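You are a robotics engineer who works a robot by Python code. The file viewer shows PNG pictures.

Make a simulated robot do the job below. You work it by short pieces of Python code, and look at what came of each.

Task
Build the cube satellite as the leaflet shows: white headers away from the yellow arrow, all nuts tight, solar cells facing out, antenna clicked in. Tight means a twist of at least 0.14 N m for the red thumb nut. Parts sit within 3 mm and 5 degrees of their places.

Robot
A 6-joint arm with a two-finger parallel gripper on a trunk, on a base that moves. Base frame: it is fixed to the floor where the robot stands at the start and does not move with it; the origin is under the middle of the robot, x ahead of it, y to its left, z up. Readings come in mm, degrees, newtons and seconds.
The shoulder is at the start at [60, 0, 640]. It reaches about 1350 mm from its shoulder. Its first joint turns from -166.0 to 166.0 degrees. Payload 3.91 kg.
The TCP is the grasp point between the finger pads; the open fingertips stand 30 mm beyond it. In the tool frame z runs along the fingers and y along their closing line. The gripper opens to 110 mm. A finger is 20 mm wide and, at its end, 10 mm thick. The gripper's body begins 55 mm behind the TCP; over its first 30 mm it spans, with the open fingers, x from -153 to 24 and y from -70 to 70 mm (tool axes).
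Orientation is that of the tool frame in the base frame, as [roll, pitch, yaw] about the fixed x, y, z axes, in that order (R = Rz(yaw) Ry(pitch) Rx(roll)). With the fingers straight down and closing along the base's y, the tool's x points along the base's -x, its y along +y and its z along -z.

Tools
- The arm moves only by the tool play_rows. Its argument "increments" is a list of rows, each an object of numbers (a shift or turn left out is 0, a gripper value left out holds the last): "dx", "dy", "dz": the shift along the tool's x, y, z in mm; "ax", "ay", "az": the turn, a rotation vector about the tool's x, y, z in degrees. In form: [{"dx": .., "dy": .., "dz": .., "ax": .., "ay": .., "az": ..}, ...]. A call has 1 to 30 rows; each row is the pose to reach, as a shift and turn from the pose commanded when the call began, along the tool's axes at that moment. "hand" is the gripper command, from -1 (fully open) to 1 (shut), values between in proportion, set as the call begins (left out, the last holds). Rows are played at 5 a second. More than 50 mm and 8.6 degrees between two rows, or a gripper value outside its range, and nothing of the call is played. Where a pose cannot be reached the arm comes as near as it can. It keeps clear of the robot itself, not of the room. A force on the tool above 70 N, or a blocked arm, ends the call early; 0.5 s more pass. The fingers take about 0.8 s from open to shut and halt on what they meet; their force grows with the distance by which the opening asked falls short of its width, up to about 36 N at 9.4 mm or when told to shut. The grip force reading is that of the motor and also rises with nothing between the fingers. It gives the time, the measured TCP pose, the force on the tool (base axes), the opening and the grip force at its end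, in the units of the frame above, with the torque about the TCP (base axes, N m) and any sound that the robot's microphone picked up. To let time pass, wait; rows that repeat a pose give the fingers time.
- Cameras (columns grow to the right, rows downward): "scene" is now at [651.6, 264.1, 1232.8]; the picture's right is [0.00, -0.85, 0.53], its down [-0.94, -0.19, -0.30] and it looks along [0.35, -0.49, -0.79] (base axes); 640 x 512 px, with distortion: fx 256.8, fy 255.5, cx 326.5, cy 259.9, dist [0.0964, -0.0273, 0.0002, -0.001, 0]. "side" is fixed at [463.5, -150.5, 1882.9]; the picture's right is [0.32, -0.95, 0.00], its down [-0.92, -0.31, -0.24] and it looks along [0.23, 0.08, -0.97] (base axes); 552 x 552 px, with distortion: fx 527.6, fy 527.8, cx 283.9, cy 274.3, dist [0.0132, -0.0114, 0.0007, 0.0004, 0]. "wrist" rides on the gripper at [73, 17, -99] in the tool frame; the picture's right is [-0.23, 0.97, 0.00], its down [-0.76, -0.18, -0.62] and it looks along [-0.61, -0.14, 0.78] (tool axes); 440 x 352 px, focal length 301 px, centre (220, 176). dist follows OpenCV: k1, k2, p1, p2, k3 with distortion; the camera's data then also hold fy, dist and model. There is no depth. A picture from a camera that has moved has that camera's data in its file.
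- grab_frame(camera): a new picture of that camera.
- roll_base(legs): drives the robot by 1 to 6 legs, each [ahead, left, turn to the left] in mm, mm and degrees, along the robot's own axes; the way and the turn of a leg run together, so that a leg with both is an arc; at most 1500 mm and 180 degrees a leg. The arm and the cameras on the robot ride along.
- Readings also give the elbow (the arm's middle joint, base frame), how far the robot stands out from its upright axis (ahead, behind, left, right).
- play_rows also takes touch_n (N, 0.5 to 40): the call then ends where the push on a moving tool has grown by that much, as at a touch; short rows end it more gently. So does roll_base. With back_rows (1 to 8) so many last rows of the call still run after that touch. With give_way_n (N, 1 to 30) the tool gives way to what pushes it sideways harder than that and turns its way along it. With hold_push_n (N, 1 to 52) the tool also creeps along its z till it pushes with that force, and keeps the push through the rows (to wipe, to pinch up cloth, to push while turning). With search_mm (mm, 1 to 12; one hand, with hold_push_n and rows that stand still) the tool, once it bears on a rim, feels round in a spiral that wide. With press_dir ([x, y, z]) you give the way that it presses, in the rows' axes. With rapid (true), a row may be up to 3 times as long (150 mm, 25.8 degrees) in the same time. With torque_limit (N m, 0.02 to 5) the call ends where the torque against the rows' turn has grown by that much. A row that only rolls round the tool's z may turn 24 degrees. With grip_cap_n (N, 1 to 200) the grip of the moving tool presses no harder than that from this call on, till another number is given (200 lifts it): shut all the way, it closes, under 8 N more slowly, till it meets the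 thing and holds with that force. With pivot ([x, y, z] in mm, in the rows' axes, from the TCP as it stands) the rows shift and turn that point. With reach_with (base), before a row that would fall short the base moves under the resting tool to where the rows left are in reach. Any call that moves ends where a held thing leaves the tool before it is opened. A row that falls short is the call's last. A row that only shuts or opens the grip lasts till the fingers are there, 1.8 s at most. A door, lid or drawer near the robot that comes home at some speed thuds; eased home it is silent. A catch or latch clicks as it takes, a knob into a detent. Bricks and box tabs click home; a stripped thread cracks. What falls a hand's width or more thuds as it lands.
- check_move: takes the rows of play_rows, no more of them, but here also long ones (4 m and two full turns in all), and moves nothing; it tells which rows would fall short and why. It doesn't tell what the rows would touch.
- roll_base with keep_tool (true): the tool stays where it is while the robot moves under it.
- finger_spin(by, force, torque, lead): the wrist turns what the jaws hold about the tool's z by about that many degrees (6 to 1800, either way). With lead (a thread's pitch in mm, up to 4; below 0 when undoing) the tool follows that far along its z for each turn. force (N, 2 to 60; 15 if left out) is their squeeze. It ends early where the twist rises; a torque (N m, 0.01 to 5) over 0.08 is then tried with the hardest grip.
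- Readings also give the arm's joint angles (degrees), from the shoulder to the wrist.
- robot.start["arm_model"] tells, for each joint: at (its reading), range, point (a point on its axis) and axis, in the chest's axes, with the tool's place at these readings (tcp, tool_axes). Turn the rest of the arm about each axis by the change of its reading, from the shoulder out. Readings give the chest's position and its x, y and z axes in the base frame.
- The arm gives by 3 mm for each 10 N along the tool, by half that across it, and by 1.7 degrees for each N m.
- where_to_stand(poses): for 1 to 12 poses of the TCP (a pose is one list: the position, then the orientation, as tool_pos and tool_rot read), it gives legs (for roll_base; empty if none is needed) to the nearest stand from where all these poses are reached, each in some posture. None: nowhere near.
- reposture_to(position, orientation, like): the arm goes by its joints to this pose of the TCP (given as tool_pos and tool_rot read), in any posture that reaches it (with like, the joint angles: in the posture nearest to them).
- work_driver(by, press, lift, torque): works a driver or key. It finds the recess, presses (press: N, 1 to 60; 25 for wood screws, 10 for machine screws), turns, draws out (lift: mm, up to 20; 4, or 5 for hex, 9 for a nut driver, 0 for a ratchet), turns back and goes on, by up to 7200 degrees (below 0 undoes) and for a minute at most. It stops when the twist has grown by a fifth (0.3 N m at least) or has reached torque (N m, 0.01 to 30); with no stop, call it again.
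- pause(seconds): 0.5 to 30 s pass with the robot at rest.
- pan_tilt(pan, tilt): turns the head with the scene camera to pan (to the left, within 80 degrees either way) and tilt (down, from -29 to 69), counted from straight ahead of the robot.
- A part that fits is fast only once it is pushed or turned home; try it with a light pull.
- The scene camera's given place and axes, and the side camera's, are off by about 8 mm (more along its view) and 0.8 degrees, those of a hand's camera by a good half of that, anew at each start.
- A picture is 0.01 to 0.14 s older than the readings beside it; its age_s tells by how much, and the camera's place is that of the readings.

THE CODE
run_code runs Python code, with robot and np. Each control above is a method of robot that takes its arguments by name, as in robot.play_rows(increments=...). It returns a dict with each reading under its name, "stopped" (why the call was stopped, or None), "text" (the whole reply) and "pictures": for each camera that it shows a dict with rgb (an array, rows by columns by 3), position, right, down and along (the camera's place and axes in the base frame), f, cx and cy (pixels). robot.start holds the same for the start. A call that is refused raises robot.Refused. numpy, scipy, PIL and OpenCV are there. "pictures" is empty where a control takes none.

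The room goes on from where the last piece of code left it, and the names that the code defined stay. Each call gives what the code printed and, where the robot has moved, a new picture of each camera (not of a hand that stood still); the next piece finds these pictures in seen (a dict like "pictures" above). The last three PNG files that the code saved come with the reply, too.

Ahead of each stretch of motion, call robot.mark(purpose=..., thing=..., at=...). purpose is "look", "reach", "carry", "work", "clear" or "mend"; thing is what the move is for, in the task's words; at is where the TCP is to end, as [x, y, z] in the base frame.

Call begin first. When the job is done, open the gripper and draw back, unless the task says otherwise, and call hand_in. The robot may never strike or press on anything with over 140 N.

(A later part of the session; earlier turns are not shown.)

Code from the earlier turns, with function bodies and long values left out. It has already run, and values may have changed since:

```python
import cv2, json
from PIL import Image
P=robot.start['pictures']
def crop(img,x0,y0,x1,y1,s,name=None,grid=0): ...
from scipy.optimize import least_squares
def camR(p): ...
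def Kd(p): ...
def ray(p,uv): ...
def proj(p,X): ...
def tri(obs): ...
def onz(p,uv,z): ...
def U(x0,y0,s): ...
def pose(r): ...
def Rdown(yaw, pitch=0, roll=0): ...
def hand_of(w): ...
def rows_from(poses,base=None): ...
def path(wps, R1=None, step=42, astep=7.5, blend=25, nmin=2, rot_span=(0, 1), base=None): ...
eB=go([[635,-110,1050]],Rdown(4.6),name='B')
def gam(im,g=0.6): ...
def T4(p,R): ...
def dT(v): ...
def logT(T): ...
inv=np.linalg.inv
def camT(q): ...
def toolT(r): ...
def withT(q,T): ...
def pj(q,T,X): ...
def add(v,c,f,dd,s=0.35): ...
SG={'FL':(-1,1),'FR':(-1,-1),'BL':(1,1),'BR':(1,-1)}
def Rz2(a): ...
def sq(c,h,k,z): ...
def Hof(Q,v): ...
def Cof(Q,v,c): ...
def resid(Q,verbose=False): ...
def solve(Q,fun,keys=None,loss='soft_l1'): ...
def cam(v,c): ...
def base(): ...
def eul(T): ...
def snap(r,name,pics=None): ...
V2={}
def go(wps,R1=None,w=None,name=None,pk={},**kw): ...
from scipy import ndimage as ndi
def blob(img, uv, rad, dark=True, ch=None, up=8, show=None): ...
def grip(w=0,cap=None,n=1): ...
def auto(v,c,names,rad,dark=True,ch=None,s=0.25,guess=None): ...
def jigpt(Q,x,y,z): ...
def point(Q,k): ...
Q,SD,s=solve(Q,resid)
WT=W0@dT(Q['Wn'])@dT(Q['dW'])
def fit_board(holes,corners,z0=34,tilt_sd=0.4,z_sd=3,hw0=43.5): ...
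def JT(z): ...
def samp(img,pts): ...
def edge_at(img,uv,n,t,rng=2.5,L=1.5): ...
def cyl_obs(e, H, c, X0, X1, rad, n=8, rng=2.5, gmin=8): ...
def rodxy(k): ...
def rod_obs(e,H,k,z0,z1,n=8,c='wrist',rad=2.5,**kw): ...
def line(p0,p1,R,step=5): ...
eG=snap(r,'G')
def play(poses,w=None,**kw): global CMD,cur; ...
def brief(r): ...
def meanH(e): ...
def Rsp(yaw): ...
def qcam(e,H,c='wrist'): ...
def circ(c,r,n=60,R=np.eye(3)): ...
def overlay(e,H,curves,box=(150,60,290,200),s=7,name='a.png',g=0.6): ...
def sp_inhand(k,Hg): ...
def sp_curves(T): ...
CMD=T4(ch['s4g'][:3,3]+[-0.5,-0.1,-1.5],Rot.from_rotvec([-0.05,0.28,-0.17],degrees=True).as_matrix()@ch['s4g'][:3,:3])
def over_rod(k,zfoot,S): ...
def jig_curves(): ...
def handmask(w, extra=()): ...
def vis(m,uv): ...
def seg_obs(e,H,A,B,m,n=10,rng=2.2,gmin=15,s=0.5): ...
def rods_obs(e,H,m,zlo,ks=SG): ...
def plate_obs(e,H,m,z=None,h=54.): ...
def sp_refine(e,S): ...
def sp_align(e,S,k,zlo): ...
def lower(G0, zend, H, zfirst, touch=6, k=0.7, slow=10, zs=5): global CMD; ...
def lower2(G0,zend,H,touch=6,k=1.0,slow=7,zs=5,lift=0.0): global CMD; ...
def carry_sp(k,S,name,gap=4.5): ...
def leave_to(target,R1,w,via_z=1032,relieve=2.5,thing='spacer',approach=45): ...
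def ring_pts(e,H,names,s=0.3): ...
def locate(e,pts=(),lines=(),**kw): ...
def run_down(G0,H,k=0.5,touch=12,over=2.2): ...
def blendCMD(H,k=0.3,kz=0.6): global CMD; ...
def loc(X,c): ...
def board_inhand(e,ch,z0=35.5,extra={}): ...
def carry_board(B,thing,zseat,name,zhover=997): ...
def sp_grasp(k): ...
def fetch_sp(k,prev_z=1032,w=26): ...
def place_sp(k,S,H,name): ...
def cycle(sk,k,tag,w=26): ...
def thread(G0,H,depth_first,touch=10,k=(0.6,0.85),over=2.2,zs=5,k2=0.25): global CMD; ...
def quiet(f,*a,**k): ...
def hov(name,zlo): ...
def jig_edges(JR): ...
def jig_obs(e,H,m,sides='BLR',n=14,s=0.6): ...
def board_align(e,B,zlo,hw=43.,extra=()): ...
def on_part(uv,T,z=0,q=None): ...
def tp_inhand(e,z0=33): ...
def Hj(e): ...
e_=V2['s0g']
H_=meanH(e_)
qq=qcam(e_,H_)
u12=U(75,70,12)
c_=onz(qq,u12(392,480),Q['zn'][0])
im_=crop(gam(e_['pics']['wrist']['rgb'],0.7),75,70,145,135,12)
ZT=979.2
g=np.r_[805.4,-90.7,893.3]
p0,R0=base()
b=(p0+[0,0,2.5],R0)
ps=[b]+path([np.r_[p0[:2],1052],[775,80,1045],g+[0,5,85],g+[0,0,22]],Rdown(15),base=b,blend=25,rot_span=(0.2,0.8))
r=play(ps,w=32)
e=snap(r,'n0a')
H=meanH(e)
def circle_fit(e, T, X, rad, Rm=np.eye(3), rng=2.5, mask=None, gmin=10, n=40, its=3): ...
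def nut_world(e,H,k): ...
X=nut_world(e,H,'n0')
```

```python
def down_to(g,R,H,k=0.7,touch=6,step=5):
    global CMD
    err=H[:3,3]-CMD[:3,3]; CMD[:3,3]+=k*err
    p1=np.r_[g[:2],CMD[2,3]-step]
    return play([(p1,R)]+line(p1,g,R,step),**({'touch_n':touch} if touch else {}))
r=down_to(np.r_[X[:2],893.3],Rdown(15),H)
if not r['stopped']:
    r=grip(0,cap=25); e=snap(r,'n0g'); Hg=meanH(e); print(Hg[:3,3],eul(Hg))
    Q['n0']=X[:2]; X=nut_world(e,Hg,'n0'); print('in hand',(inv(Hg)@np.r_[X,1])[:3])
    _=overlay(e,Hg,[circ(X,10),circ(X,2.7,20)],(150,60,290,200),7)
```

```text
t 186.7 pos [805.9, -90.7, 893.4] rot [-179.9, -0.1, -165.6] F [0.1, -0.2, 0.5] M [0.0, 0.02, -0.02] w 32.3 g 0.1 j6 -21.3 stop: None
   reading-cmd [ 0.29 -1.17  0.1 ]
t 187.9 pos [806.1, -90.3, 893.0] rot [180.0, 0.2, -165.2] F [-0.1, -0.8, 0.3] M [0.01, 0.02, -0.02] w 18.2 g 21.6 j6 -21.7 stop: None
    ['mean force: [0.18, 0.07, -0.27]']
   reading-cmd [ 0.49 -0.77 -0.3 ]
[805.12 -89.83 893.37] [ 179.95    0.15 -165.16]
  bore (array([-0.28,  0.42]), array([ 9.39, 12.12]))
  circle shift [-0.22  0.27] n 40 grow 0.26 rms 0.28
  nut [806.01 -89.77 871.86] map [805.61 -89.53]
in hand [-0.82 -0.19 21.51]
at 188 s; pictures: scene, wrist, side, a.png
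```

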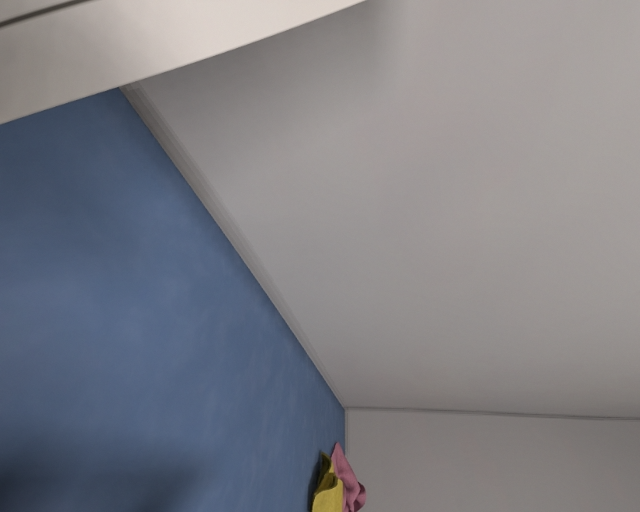

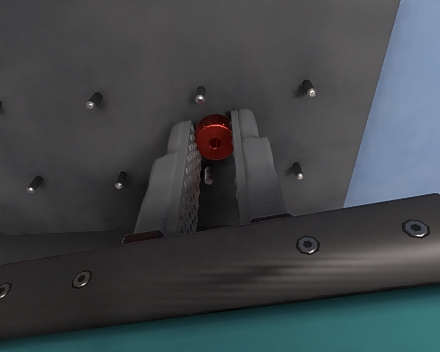

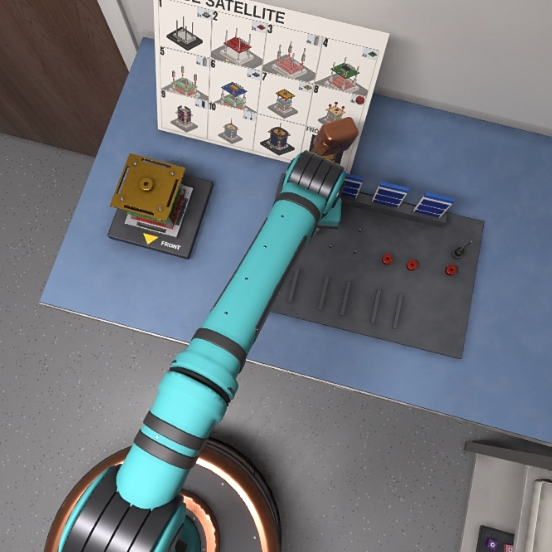

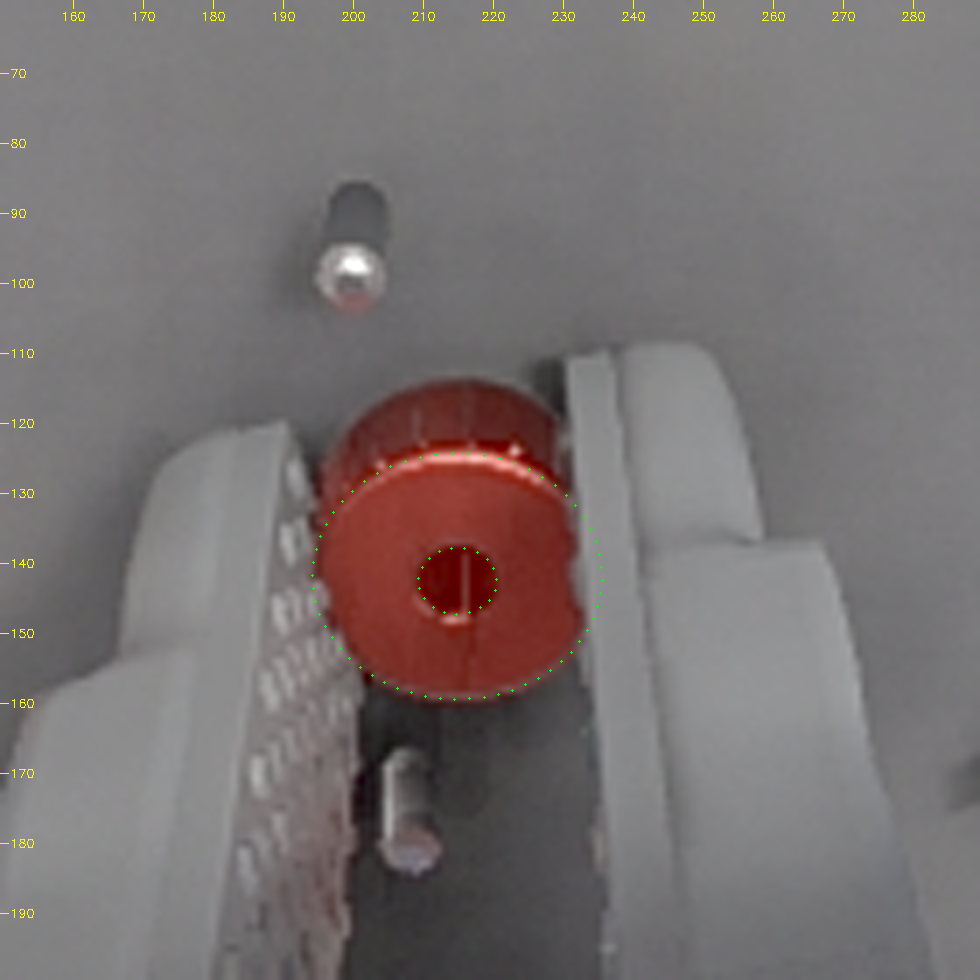

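```python
def nut_frame(Xtool): return T4(np.array(Xtool)+[0,0,14.],np.eye(3))  # foot of the collar, tool axes
Nt=np.array([-0.82,-0.19,21.5+14])
blendCMD(Hg,0.3,0.3)
def nut_pose(k,zfoot,yaw,N):
    R=Rdown(yaw); return T4(np.r_[rodxy(k),zfoot]-R@N,R)
def carry_nut(k,N,yaw,name,gap=4.5):
    G=nut_pose(k,989.4+gap,yaw,N); g=G[:3,3]; p0,_=base()
    robot.mark(purpose='carry',thing='red thumb nut',at=nut_pose(k,987,yaw,N)[:3,3].tolist())
    return go([p0+[0,0,110],[g[0],min(g[1]-80,80),g[2]+26],g+[0,0,22],g],G[:3,:3],name=name,pk=dict(blend=45,rot_span=(0.1,0.88),astep=8.3))
e=carry_nut('BR',Nt,124,'nBRh'); H=Hj(e); print(H[:3,3],eul(H))
def top_curves(TP=None):
    C=[]
    for k in SG: C+=[circ([*rodxy(k),989],1.5,14),circ([*rodxy(k),ZT],3.2,20)]
    for a in(0,90,180,270):
        R_=Rz2(a)
        for p_,q_ in(((44.7,-28.4),(44.7,28.4)),((50.3,-28.4),(50.3,28.4)),((54,-54),(54,54))):
            C.append(np.array([jigpt(Q,*(R_@(np.array(p_)*(1-f)+np.array(q_)*f)),ZT) for f in np.linspace(0,1,20)]))
    return C
_=overlay(e,H,top_curves()+[circ((H@np.r_[Nt-[0,0,14],1])[:3],2.7,20)],(60,20,380,240),4.2,g=0.8)
```

```text
t 192.9 pos [788.8, 167.8, 1028.7] rot [-179.9, -0.1, -56.3] F [0.4, -1.0, 0.5] M [-0.03, -0.01, -0.01] w 18.2 g 21.8 j6 -110.8 stop: None
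   reading-cmd [ 0.18 -0.89 -0.7 ]
[ 788.28  166.26 1029.45] [-179.94   -0.1   -56.26]
at 193 s; pictures: scene, wrist, side, a.png
```

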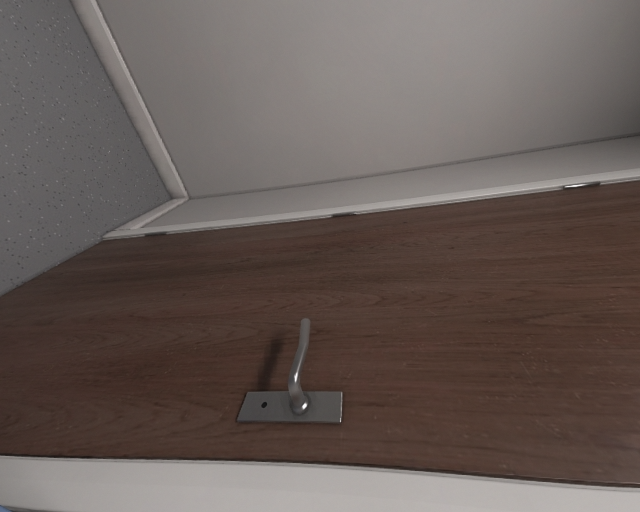

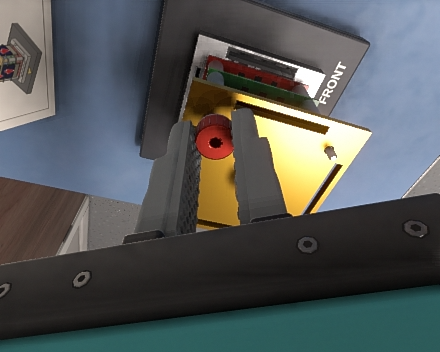

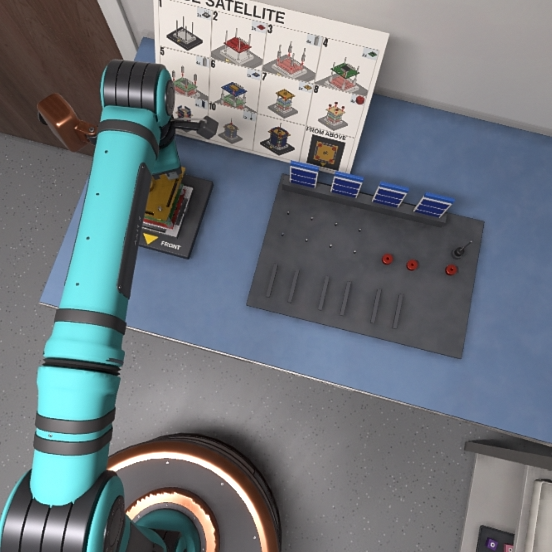

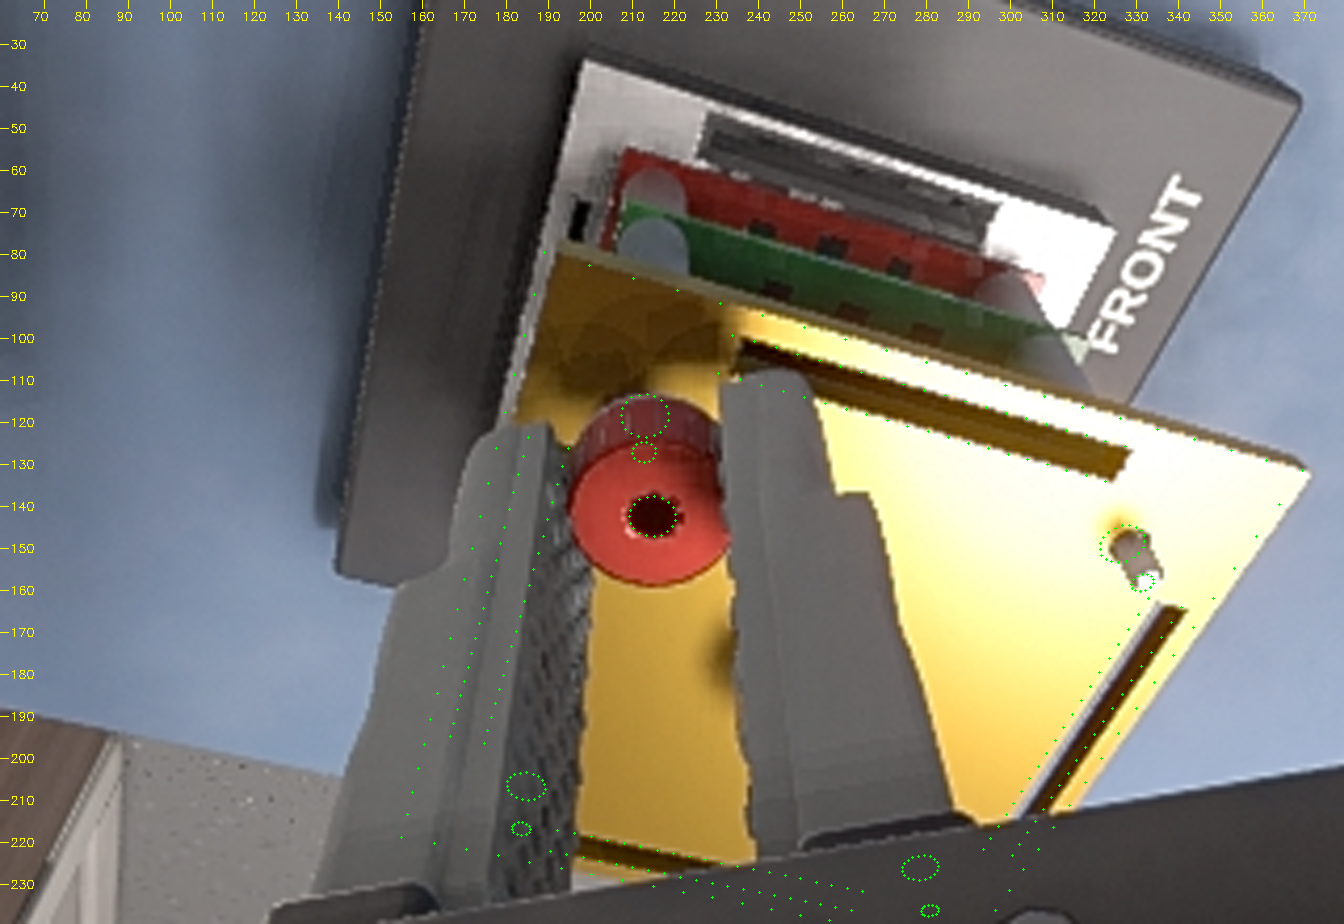

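```python
TPp=np.array([0.1,0.2,0.0])  # top plate's place on the rods (jig axes) and its turn
def tp_pt(x,y,z=None):
    v=TPp[:2]+Rz2(TPp[2])@np.array([x,y]); return jigpt(Q,v[0],v[1],ZT if z is None else z)
def top_obs(e,H,m,s=0.9,verbose=True):
    L=[]; C=(H@WT)[:3,3]
    for a in(0,90,180,270):
        R_=Rz2(a); nrm=Rz2(Q['jig'][2]+a)@np.array([1.,0])
        for nm,p_,q_ in(('in',(44.7,-26),(44.7,26)),('out',(50.3,-26),(50.3,26)),('edge',(53.9,-52),(53.9,52))):
            A,B=tp_pt(*(R_@p_)),tp_pt(*(R_@q_))
            if nm=='edge' and (C[:2]-A[:2])@nrm>0: continue   # its side wall shows: two edges
            o=seg_obs(e,H,A,B,m,8,rng=2.2,gmin=18,s=s)
            if o and verbose: print('  top',a,nm,np.round([x['off'] for x in o],1))
            L+=o
    return L
def base_obs(e,H,m,verbose=True):
    # base plate edges that the stack does not hide
    T=H@WT; mm=m.astype(np.uint8)
    for h,z in((55,ZT),(44.5,950),(44.5,922),(44.5,894)):
        pts=np.array([sq(Q['jig'],h,k,z+dz) for k in SG for dz in(0,-4)]); cv2.fillConvexPoly(mm,cv2.convexHull(pj(P['wrist'],T,pts).astype(np.int32)),1)
    mm=ndi.binary_dilation(mm,iterations=2)
    return (plate_obs if verbose else lambda *a:quiet(plate_obs,*a))(e,H,mm)
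def tips_obs(e,H,m,ks):
    T=H@WT; out=[]
    for k in ks:
        X=np.r_[rodxy(k),989.0]; g=pj(P['wrist'],T,X)
        if not vis(m,g): continue
        o=cyl_obs(e,H,'wrist',np.r_[rodxy(k),982.5],np.r_[rodxy(k),987],2.5,4,rng=2.2,gmin=8); o=[a for a in o if abs(a['wr']-1)<0.2]
        print('  rod',k,np.round([a['off'] for a in o],1)); out+=o
    return out
def nut_mask(e,N): return handmask(e['r']['width'],[np.vstack([circ(N-[0,0,z],10.5) for z in(4,14)])])
m=nut_mask(e,Nt); u42=U(60,20,4.2)
pts=[(point(Q,'plBR'),u42(585,58),.6),(point(Q,'plFR'),u42(1114,230),.6),(np.r_[rodxy('FR'),989],u42(1146,580),.4)]
H=locate(e,pts,sp=0.9)
for it in range(2): H=locate(e,pts,top_obs(e,H,m)+base_obs(e,H,m)+tips_obs(e,H,m,['FR','BL','FL']),sp=0.9)
print('foot - tip',(H@np.r_[Nt,1])[:3]-np.r_[rodxy('BR'),989])
_=overlay(e,H,top_curves()+[circ((H@np.r_[Nt-[0,0,14],1])[:3],2.7,20)],(60,20,380,240),4.2,g=0.8)
```

```text
locate: corr [-0.01 -0.24 -0.31  0.01  0.   -0.01] sd [0.4  0.25 0.55 0.08 0.08 0.08] maxres 0.5
  H [ 788.53  166.78 1029.61] [-179.93   -0.1   -56.25] H-cmd [-0.09 -1.91  0.21]
  top 90 in [0.6 0.6]
  top 180 in [1.4 1.4 1.4 1.5 1.7]
  top 180 out [1.3 1.3 1.3 1.3 1.4 1.3]
  top 180 edge [1.6 1.8 1.9 2.1]
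  top 270 in [-0.2 -0.2 -0.1 -0.1]
  top 270 out [-0.7 -0.6 -0.7 -0.5 -0.5 -0.3]
 edge FL FR [0.7 0.8]
 edge FR BR [-0.1 -0.2 -0.2 -0.2 -0.4 -0.3 -0.3 -0.3 -0.3 -0.2 -0.2 -0.2]
 edge BR BL [-0.3 -0.2 -0.2]
  rod FR [-0.4 -0.4 -0.4 -0.5]
locate: corr [-0.03 -0.5   0.59 -0.    0.02  0.01] sd [0.29 0.17 0.37 0.07 0.07 0.07] maxres 2.5
  H [ 788.74  166.93 1028.72] [-179.94   -0.12  -56.28] H-cmd [ 0.12 -1.76 -0.68]
  top 90 in [-0.2]
  top 180 out [0.2 0.2 0.2 0.2 0.3 0.2]
  top 180 edge [0.4 0.7 0.8 0.9 1.1]
  top 270 in [0.2 0.2 0.3 0.3]
  top 270 out [-0.3 -0.2 -0.3 -0.1 -0.   0. ]
 edge FL FR [-0.   0.1]
 edge FR BR [ 0.  -0.  -0.  -0.  -0.3 -0.1 -0.1 -0.1 -0.1 -0.1 -0.  -0. ]
 edge BR BL [-0.   0.1  0.1]
  rod FR [ 0. -0.  0. -0.]
locate: corr [-0.03 -0.49  0.56 -0.    0.02  0.01] sd [0.29 0.17 0.4  0.07 0.07 0.07] maxres 2.4
  H [ 788.73  166.93 1028.74] [-179.94   -0.12  -56.27] H-cmd [ 0.11 -1.75 -0.66]
foot - tip [ 0.19 -1.8   4.24]
at 193 s; pictures: a.png
```

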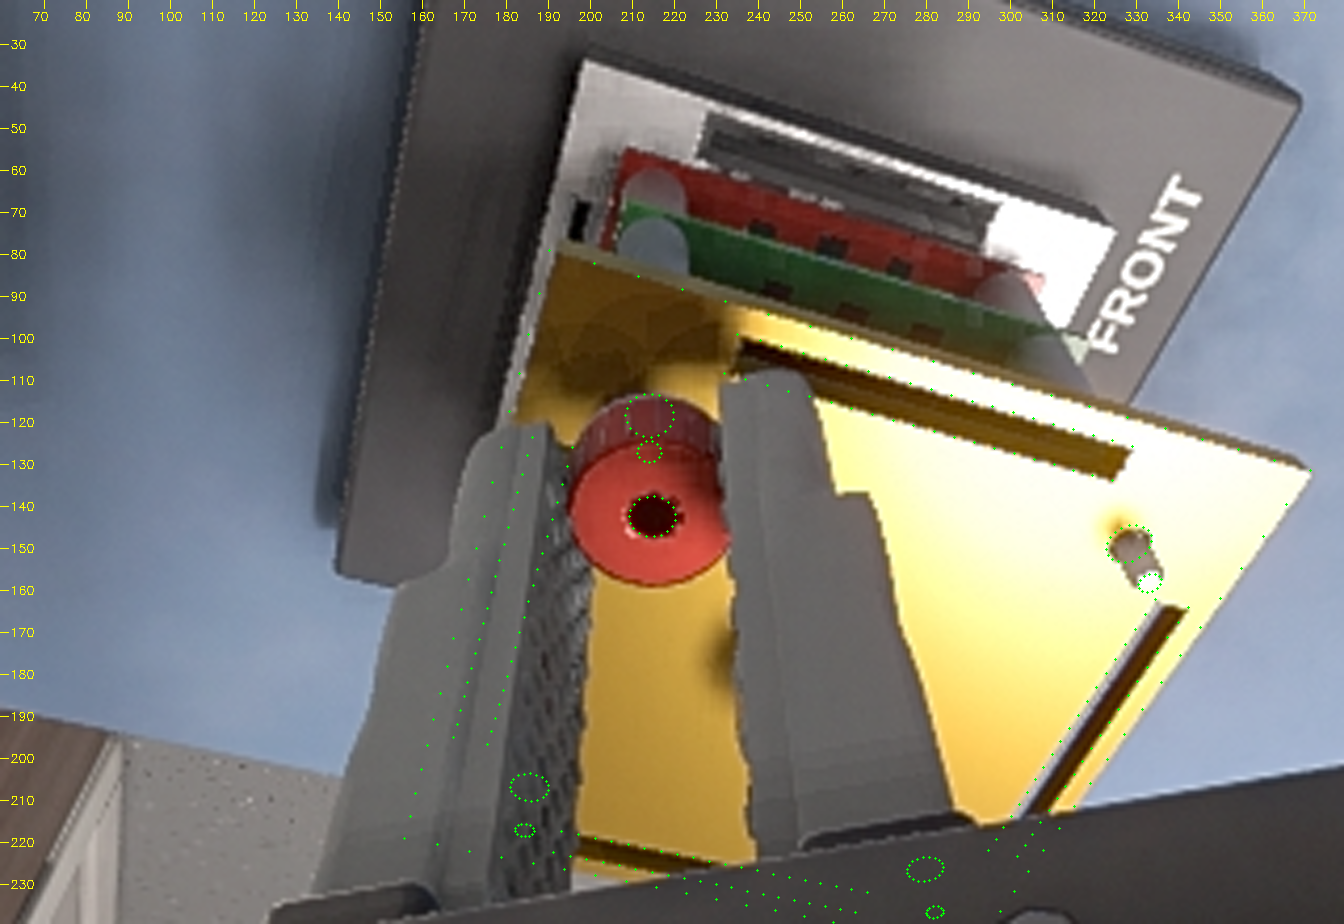

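```python
def nut_down(k,N,yaw,H,kk=0.85,touch=5,zmin=980):
    G=nut_pose(k,zmin,yaw,N); err=H[:3,3]-CMD[:3,3]; xy=G[:2,3]-kk*err[:2]; R=G[:3,:3]; z0=CMD[2,3]
    ps=[(np.r_[xy,z0-0.5],R)]+line(np.r_[xy,z0-0.5],np.r_[xy,G[2,3]],R,2.0)
    return play(ps,touch_n=touch)
def nut_locate(e,N,k,H=None):
    H=Hj(e) if H is None else H; m=nut_mask(e,N); ks=[j for j in SG if j!=k and j not in NUTS]
    for it in range(3):
        f=lambda:locate(e,(),top_obs(e,H,m)+base_obs(e,H,m)+tips_obs(e,H,m,ks),sp=0.9)
        H=quiet(f) if it<2 else f()
    print('foot - tip',(H@np.r_[N,1])[:3]-np.r_[rodxy(k),989]); return H
NUTS=[]
r=nut_down('BR',Nt,124,H); e=snap(r,'nBRs'); H=nut_locate(e,Nt,'BR')
_=overlay(e,H,top_curves()+[circ((H@np.r_[Nt-[0,0,14],1])[:3],2.7,20)],(160,70,370,200),6,g=0.8)
```

```text
t 195.1 pos [788.8, 169.1, 1017.8] rot [-179.9, -0.1, -56.3] F [-1.1, -0.6, 0.9] M [-0.04, 0.01, -0.01] w 18.3 g 21.3 j6 -110.6 stop: stopped in row 8: the force on the tool changed by as much as was asked; the commanded pose now lies on the row's line, as far along as the tool got
   CMD on line [ 788.52  170.18 1017.8 ]
  top 180 in [1.5 1.6 1.6 1.7]
  top 180 out [-0.4 -0.3 -0.4 -0.3]
  top 180 edge [-0.   0.1  0.2  0.3]
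  top 270 in [0.5 0.5 0.5 0.6]
  top 270 out [-0.1  0.   0.   0.2  0.2  0.4]
 edge FL FR [-0.4 -0.5]
 edge FR BR [ 0.1  0.1  0.   0.  -0.2 -0.  -0.1 -0.1 -0.1 -0.  -0.1 -0. ]
 edge BR BL [-0.1 -0.   0.1]
  rod FR [0.2 0.1 0.1 0. ]
locate: corr [ 0.08 -0.11  0.94 -0.01  0.02 -0.  ] sd [0.31 0.17 0.43 0.07 0.07 0.08] maxres 1.9
  H [ 788.33  169.2  1017.35] [-179.98   -0.15  -56.26] H-cmd [-0.2  -0.98 -0.45]
foot - tip [-0.22  0.44 -7.15]
at 195 s; pictures: scene, wrist, side, a.png
```

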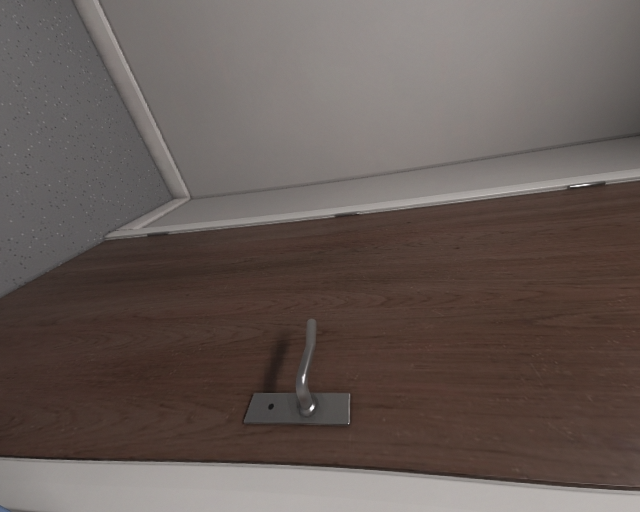

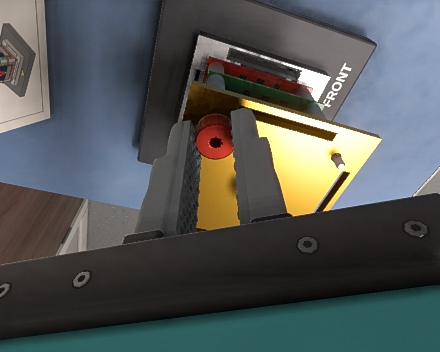

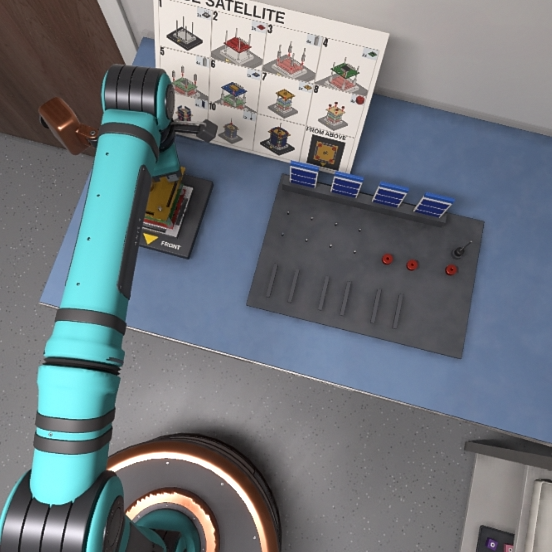

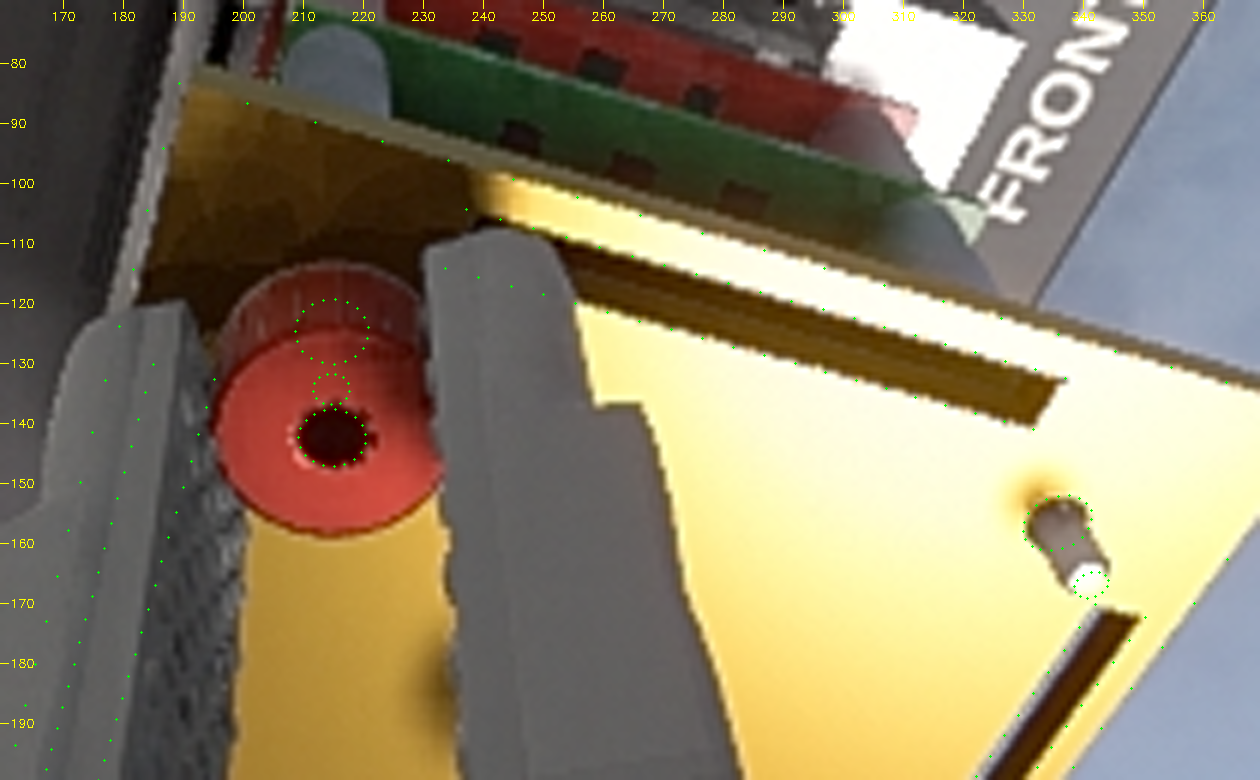

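```python
robot.mark(purpose='work',thing='red thumb nut',at=[788.3,169.5,1014.7])
r=robot.finger_spin(by=1800,force=15,torque=0.2,lead=0.8); print(r['text']); cur=r
e=snap(r,'nBRt'); print(meanH(e)[:3,3],eul(meanH(e)))
```

```text
t: 262.2
tool_pos: [788.8, 170.9, 1015.1]
tool_rot: [179.8, 0.0, 43.8]
contact_force: [0.4, -0.3, -0.3]
mean force: [0.23, -0.13, -0.08]
moment: [0.01, -0.01, -0.02]
width: 29.6
grasp_force: 0.1
joint angles: [-13.2, 14.6, 0.0, 77.9, -0.3, 87.3, 149.4]
elbow: [250.1, 44.1, 1201.0]
robot x, y, heading: [0.4, -1.5, -0.1]
stands out: [879.0, 305.0, 305.0, 305.0]
chest position: [62.5, 1.1, 639.5]
chest axes: [[1.0, 0.0, -0.0042], [0.0, 1.0, -0.0008], [0.0042, 0.0008, 1.0]]
head pan, tilt: [-78.9, -27.9]
fingers rolled: 1340.0
strokes: 8
[ 788.81  170.08 1015.41] [179.78   0.09  43.85]
at 262 s; pictures: scene, wrist, side
```

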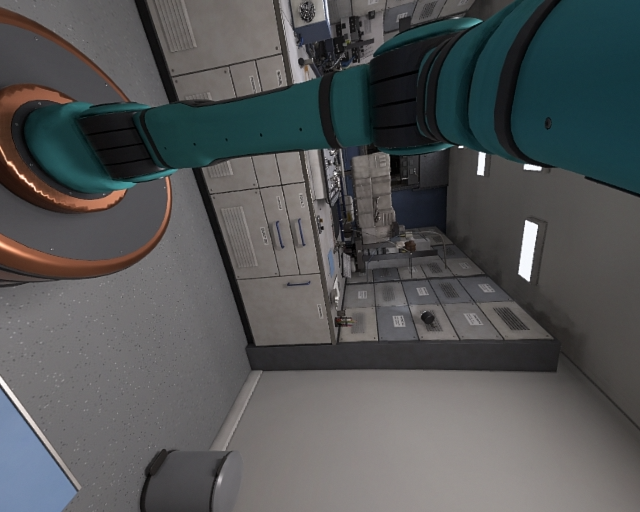

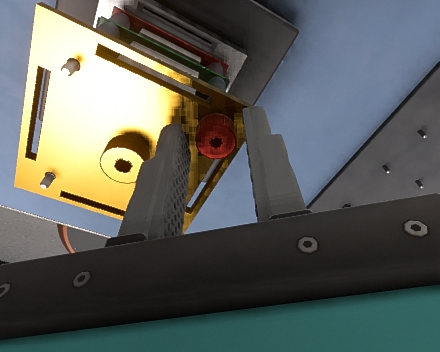

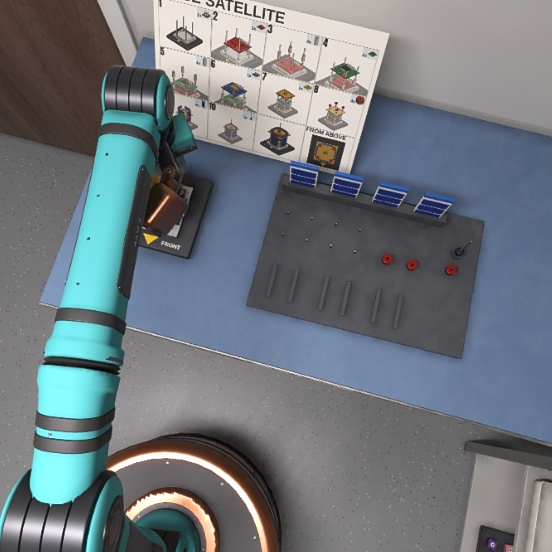

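```python
print({k:v for k,v in r.items() if k not in('pictures','text')})
def nut_height(e,k,H):
    # height of the nut's top, from where its bore shows on the rod's axis
    T=H@WT; X=np.r_[rodxy(k),ZT+15]; g=pj(P['wrist'],T,X)
    b_=blob(e['pics']['wrist']['rgb'],g,11,True,[1,0,0])
    c_=None if b_ is None else b_[0]
    zs_=np.arange(ZT+10,ZT+22,0.05); uv=pj(P['wrist'],T,np.c_[np.tile(rodxy(k),(len(zs_),1)),zs_])
    if c_ is None: print('no bore'); return None
    i=np.argmin(np.linalg.norm(uv-c_,axis=1)); print(' nut top above plate',round(zs_[i]-ZT,2),'side miss px',np.linalg.norm(uv[i]-c_).round(2),b_[1]); return zs_[i]
H=nut_locate(e,Nt,'BR'); z=nut_height(e,'BR',H)
_=overlay(e,H,top_curves()+[circ([*rodxy('BR'),ZT+14],2.7,20),circ([*rodxy('BR'),ZT+14],10,50),circ([*rodxy('BR'),ZT+4],10,50)],(150,70,290,200),8,g=0.6)
```

```text
{'stopped': None, 't': 262.2, 'tool_pos': [788.8, 170.9, 1015.1], 'tool_rot': [179.8, 0.0, 43.8], 'contact_force': [0.4, -0.3, -0.3], 'mean force': [0.23, -0.13, -0.08], 'moment': [0.01, -0.01, -0.02], 'width': 29.6, 'grasp_force': 0.1, 'joint angles': [-13.2, 14.6, 0.0, 77.9, -0.3, 87.3, 149.4], 'elbow': [250.1, 44.1, 1201.0], 'robot x, y, heading': [0.4, -1.5, -0.1], 'stands out': [879.0, 305.0, 305.0, 305.0], 'chest position': [62.5, 1.1, 639.5], 'chest axes': [[1.0, 0.0, -0.0042], [0.0, 1.0, -0.0008], [0.0042, 0.0008, 1.0]], 'head pan, tilt': [-78.9, -27.9], 'fingers rolled': 1340.0, 'strokes': 8}
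  top 0 in [-0.6 -0.5 -0.4 -0.1 -0.1 -0.2 -0. ]
  top 0 out [-1.1 -0.4 -0.3 -0.1 -0.2 -0.3 -0.1 -0.3]
  top 90 in [-0.5 -0.4 -0.4 -0.5 -0.5 -0.3 -0.4 -0. ]
  top 90 out [-0.6 -0.7 -0.4 -0.4 -0.3 -0.4  0.  -0. ]
  top 90 edge [-0.6 -0.3 -0.3  0.   0.   0.4  0.4  0.6]
  top 180 in [0.2 0.  0.2 0.3]
  top 180 out [-0.1 -0.2  0.  -0.2]
  top 180 edge [0.2 0.1 0.3 0.4]
  top 270 in [0.2 0.2 0.5 0.4]
  top 270 out [-0.2 -0.3  0.1  0.1  0.1  0.2]
  top 270 edge [-0.2 -0.2 -0.1 -0.1  0. ]
 edge FR BR [-0.3 -0.4]
 edge BR BL [0.3 0.4 0.4 0.3 0.2 0.3 0.3 0.4]
  rod FL [0.1 0.1 0.  0.1]
  rod BL [0.1 0.2 0.2 0.1]
locate: corr [ 0.03 -0.06 -0.13  0.05 -0.02 -0.03] sd [0.1  0.14 0.2  0.08 0.07 0.06] maxres 1.2
  H [ 788.79  170.15 1015.54] [179.83   0.11  43.88] H-cmd [ 0.27 -0.03 -2.26]
foot - tip [-0.23  0.12 -8.96]
 nut top above plate 14.5 side miss px 0.16 [10.38 12.28]
at 262 s; pictures: a.png
```

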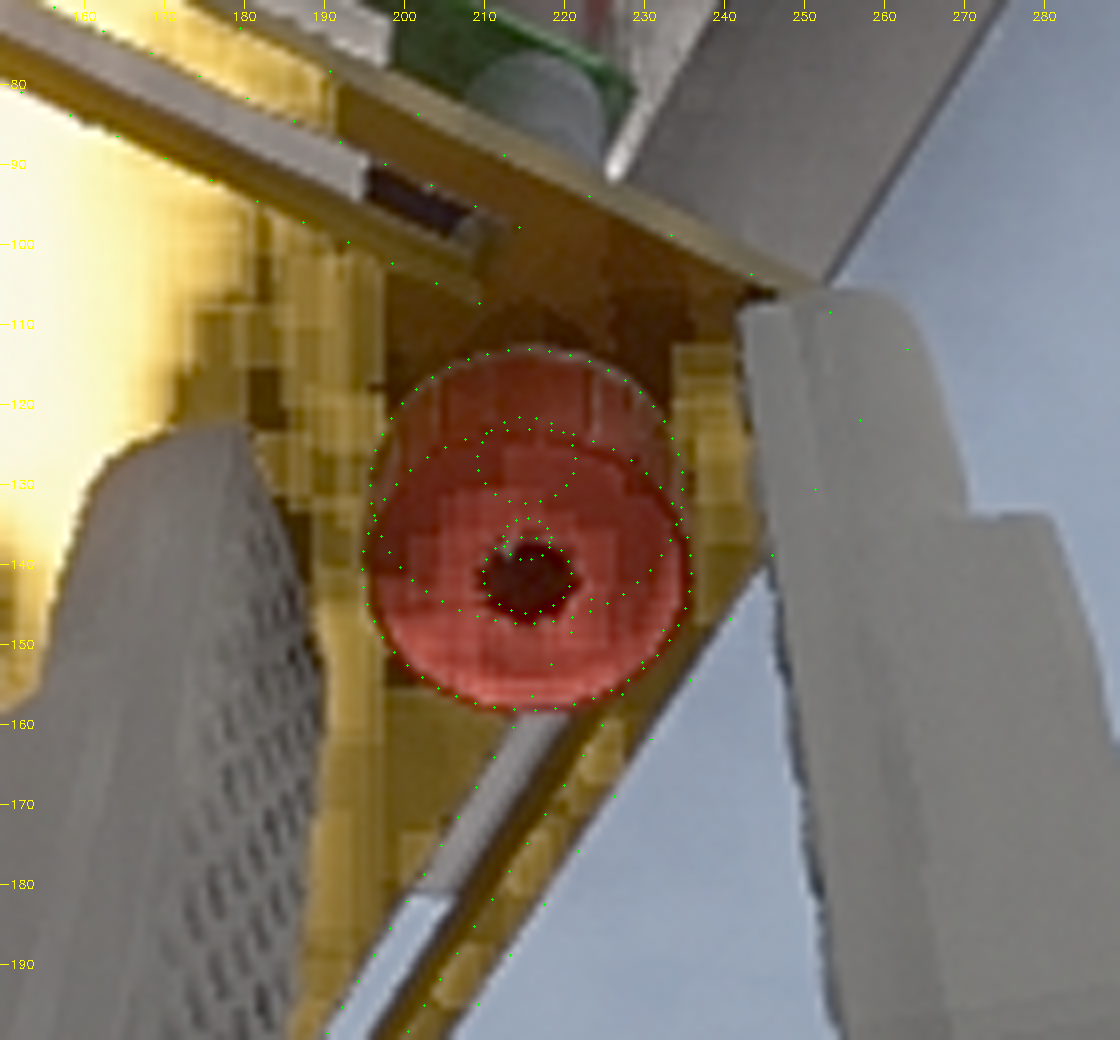

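```python
r=robot.finger_spin(by=900,force=15,torque=0.2,lead=0.8); print(r['text']); cur=r
e=snap(r,'nBRt2'); print(meanH(e)[:3,3],eul(meanH(e)))
```

```text
t: 292.8
tool_pos: [789.3, 168.3, 1014.7]
tool_rot: [180.0, 0.2, -166.6]
contact_force: [-0.1, 0.4, 0.2]
mean force: [0.19, 0.12, 0.28]
moment: [0.0, -0.02, -0.01]
width: 29.5
grasp_force: 0.1
joint angles: [-13.1, 14.5, 0.0, 78.1, 0.0, 86.9, -0.2]
elbow: [246.7, 43.2, 1200.1]
robot x, y, heading: [0.4, -1.5, -0.1]
stands out: [959.0, 305.0, 305.0, 305.0]
chest position: [62.6, 1.1, 639.5]
chest axes: [[1.0, 0.0, -0.0042], [0.0, 1.0, -0.0007], [0.0042, 0.0007, 1.0]]
head pan, tilt: [-78.9, -27.9]
fingers rolled: 207.0
strokes: 4
stopped: the twist at the wrist rose to the torque asked for
[ 788.54  168.84 1014.73] [ 179.97    0.15 -166.62]
at 293 s; pictures: scene, wrist, side
```

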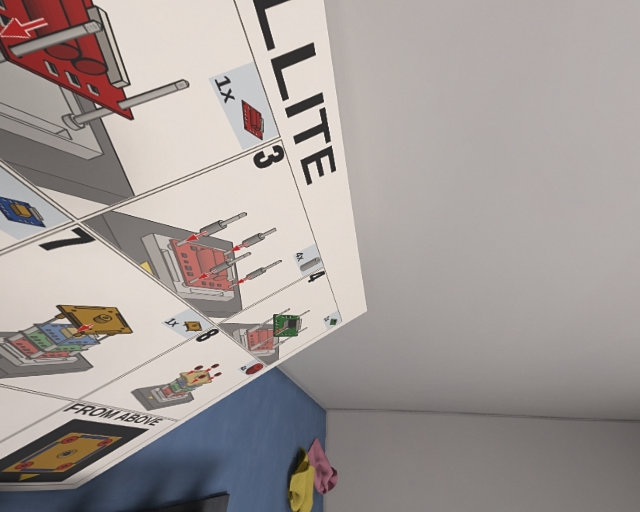

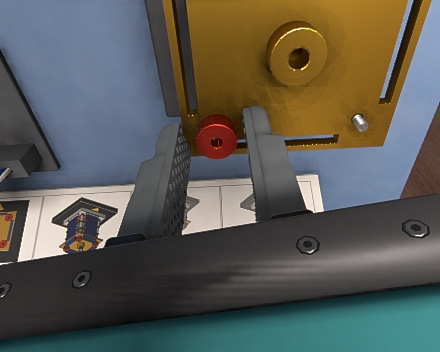

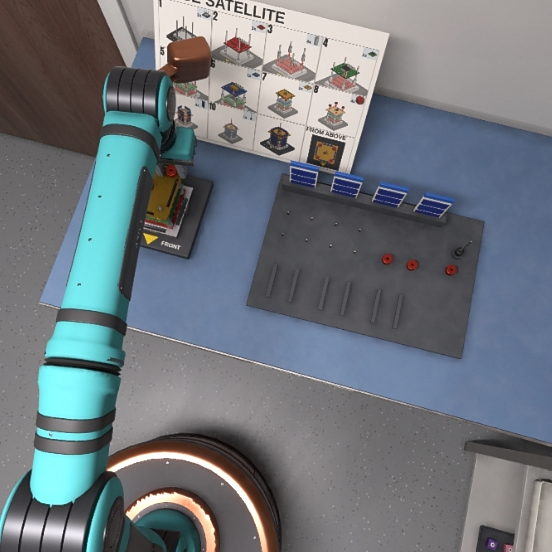

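```python
H=nut_locate(e,Nt,'BR'); z=nut_height(e,'BR',H); NUTS.append('BR')
CMD=meanH(e).copy(); CMD[:3,3]=[788.6,169.5,1014.8]
def fetch_nut_pre(nk,yaw,name):
    g=np.r_[Q[nk],893.3]; p0,R0=base()
    ps=path([np.r_[p0[:2],1058],[0.5*(p0[0]+g[0]),60,1050],g+[0,25,110],g+[0,0,22]],Rdown(yaw),base=base(),blend=25,rot_span=(0.08,0.75),astep=8.3)
    robot.mark(purpose='reach',thing='red thumb nut',at=g.tolist())
    while ps:
        r=play(ps[:30],w=32); ps=ps[30:]
        if r['stopped']: raise RuntimeError('stopped')
    e=snap(r,name); H=meanH(e); print(H[:3,3],eul(H)); X=nut_world(e,H,nk)
    overlay(e,H,[circ(X,10),circ(X,2.7,20)],(150,60,290,200),5)
    return e,H,X
Q['n1']=np.array([799.5,-262.0]);Q['n2']=np.array([804.0,-311.9]);Q['n3']=np.array([819.6,-387.6])
e,H,X=fetch_nut_pre('n1',98,'n1a')
```

```text
top 0 out [-0.6 -0.1]
  top 0 edge [-0.1 -0.1 -0.2]
  top 90 in [-0.3 -0.3 -0.3 -0.1 -0.3 -0.1]
  top 90 out [0.2 0.1 0.  0.2 0.3 0.4]
  top 90 edge [-0.   0.   0.2  0.2  0.4]
  top 270 in [-0.4 -0.3 -0.4 -0.1 -0.2 -0.  -0.1]
  top 270 out [-0.1  0.1  0.1  0.   0.1  0.2  0.2]
  top 270 edge [0.1 0.2 0.2 0.2]
  rod BL [0.1 0. ]
locate: corr [ 0.26  0.01  0.02  0.01 -0.01 -0.02] sd [0.23 0.09 0.21 0.08 0.08 0.08] maxres 0.7
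  H [ 788.28  168.8  1014.71] [ 179.98    0.16 -166.6 ] H-cmd [-0.24 -1.38 -3.09]
foot - tip [ 0.9  -0.64 -9.79]
 nut top above plate 14.75 side miss px 0.2 [ 8.55 11.46]
t 297.1 pos [797.0, -263.6, 914.2] rot [-180.0, 0.2, -82.0] F [1.1, -0.5, -0.4] M [-0.01, 0.01, 0.0] w 31.6 g 0.1 j6 -117.7 stop: None
   reading-cmd [-2.5 -1.6 -1.1]
[ 796.38 -264.12  915.22] [179.99   0.16 -81.97]
  bore (array([1.49, 0.13]), array([ 9.41, 10.5 ]))
  circle shift [-0.15  0.13] n 39 grow 0.35 rms 0.26
  nut [ 798.79 -261.77  871.86] map [ 799.5 -262. ]
at 297 s; pictures: scene, wrist, side, a.png
```

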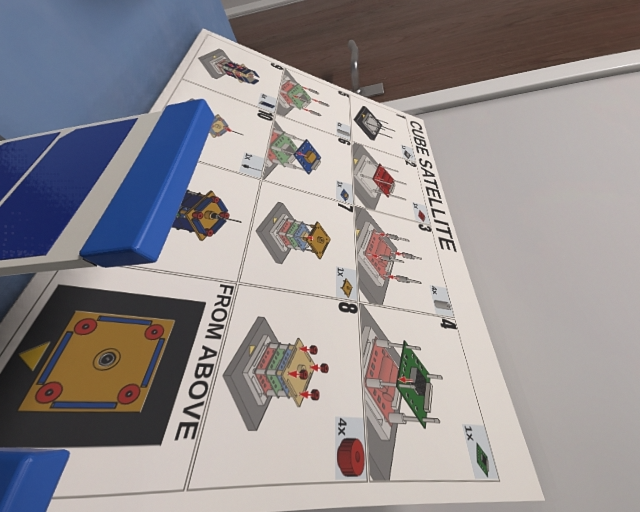

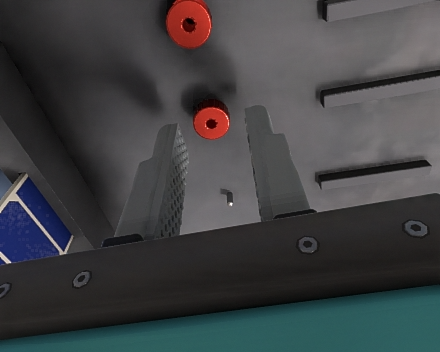

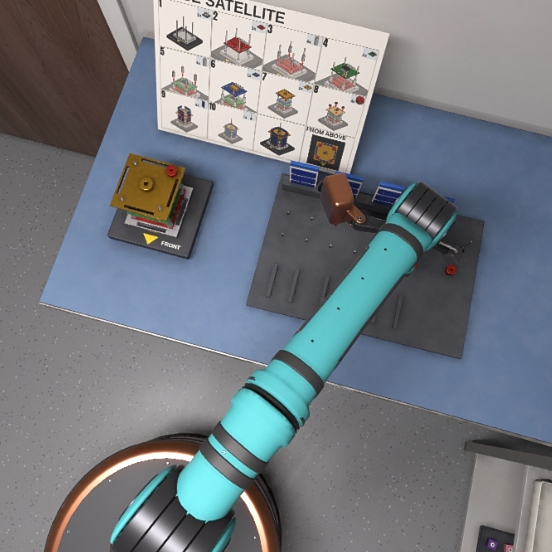

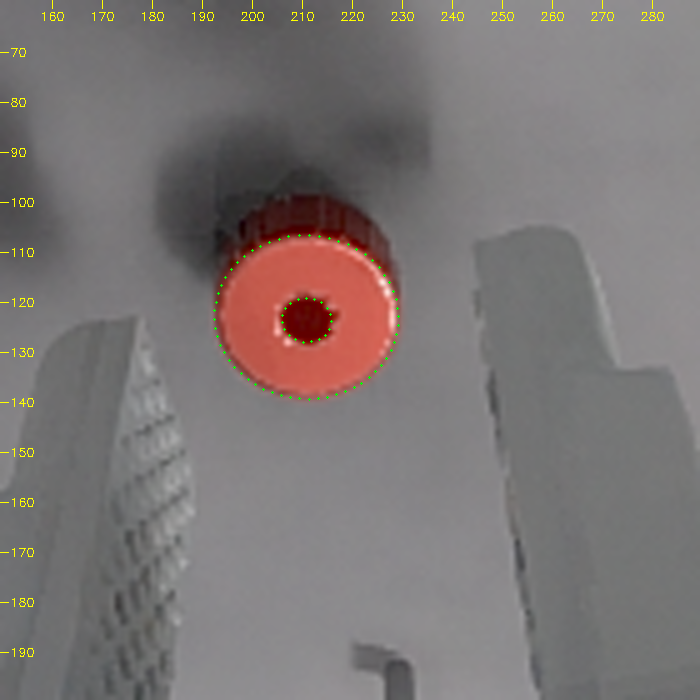

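```python
def pick_nut(nk,yaw,H,X,name):
    r=down_to(np.r_[X[:2],893.3],Rdown(yaw),H,k=0.75)
    if r['stopped']: raise RuntimeError('stopped')
    r=grip(0,cap=25); e=snap(r,name); Hg=meanH(e); print(Hg[:3,3],eul(Hg))
    if not 17<r['width']<20.5: raise RuntimeError('grip')
    Q[nk]=X[:2]; X=nut_world(e,Hg,nk); N=(inv(Hg)@np.r_[X,1])[:3]+[0,0,14]; print('in hand',N); blendCMD(Hg,0.3,0.3)
    return N
Nt=pick_nut('n1',98,H,X,'n1g')
e=carry_nut('FL',Nt,140,'nFLh'); H=nut_locate(e,Nt,'FL')
_=overlay(e,H,top_curves()+[circ((H@np.r_[Nt-[0,0,14],1])[:3],2.7,20)],(20,0,420,240),3.4,g=0.8)
```

```text
t 299.5 pos [800.4, -259.8, 893.8] rot [180.0, 0.0, -81.9] F [-0.3, 0.8, -0.4] M [0.04, 0.02, -0.02] w 31.6 g 0.0 j6 -117.4 stop: None
   reading-cmd [1.61 1.97 0.5 ]
t 301.0 pos [800.1, -260.1, 893.9] rot [-179.6, 0.3, -81.9] F [-0.5, 0.2, -1.1] M [0.01, -0.01, -0.03] w 18.4 g 21.8 j6 -117.7 stop: None
    ['mean force: [0.03, -0.08, 0.15]']
   reading-cmd [1.31 1.67 0.6 ]
[ 799.8  -260.5   893.36] [-179.64    0.26  -81.91]
  bore None
  circle shift [-3.31 -0.18] n 40 grow 0.38 rms 0.26
  nut [ 800.37 -262.02  871.86] map [ 798.79 -261.77]
in hand [ 1.68 -0.21 35.49]
t 305.5 pos [711.3, 238.6, 1029.7] rot [-179.8, -0.2, -40.1] F [-0.9, 0.3, -0.3] M [-0.01, 0.05, 0.02] w 18.4 g 21.5 j6 -119.7 stop: None
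   reading-cmd [0.92 1.03 0.31]
  top 0 edge [-0.5 -0.3]
  top 90 in [ 0.1 -0.2 -0.2 -0.1 -0.  -0.   0.1  0.2]
  top 90 out [0.  0.  0.  0.2 0.1 0.2 0.3]
  top 90 edge [-0.1 -0.1 -0.1  0.1  0.3]
  top 180 in [-0.1 -0.  -0.  -0.1 -0.1 -0.1  0. ]
  top 180 out [-0.4 -0.2 -0.2 -0.2 -0.1 -0.1  0.1]
  top 180 edge [0.5 0.5 0.4 0.4 0.6]
  rod BL [ 0.1  0.1  0.  -0.1]
locate: corr [ 0.35 -0.56  0.91  0.01  0.01 -0.03] sd [0.13 0.18 0.26 0.08 0.08 0.08] maxres 0.7
  H [ 711.19  238.76 1028.79] [-179.8    -0.21  -40.04] H-cmd [ 0.81  1.19 -0.6 ]
foot - tip [0.99 1.2  4.31]
at 306 s; pictures: scene, wrist, side, a.png
```

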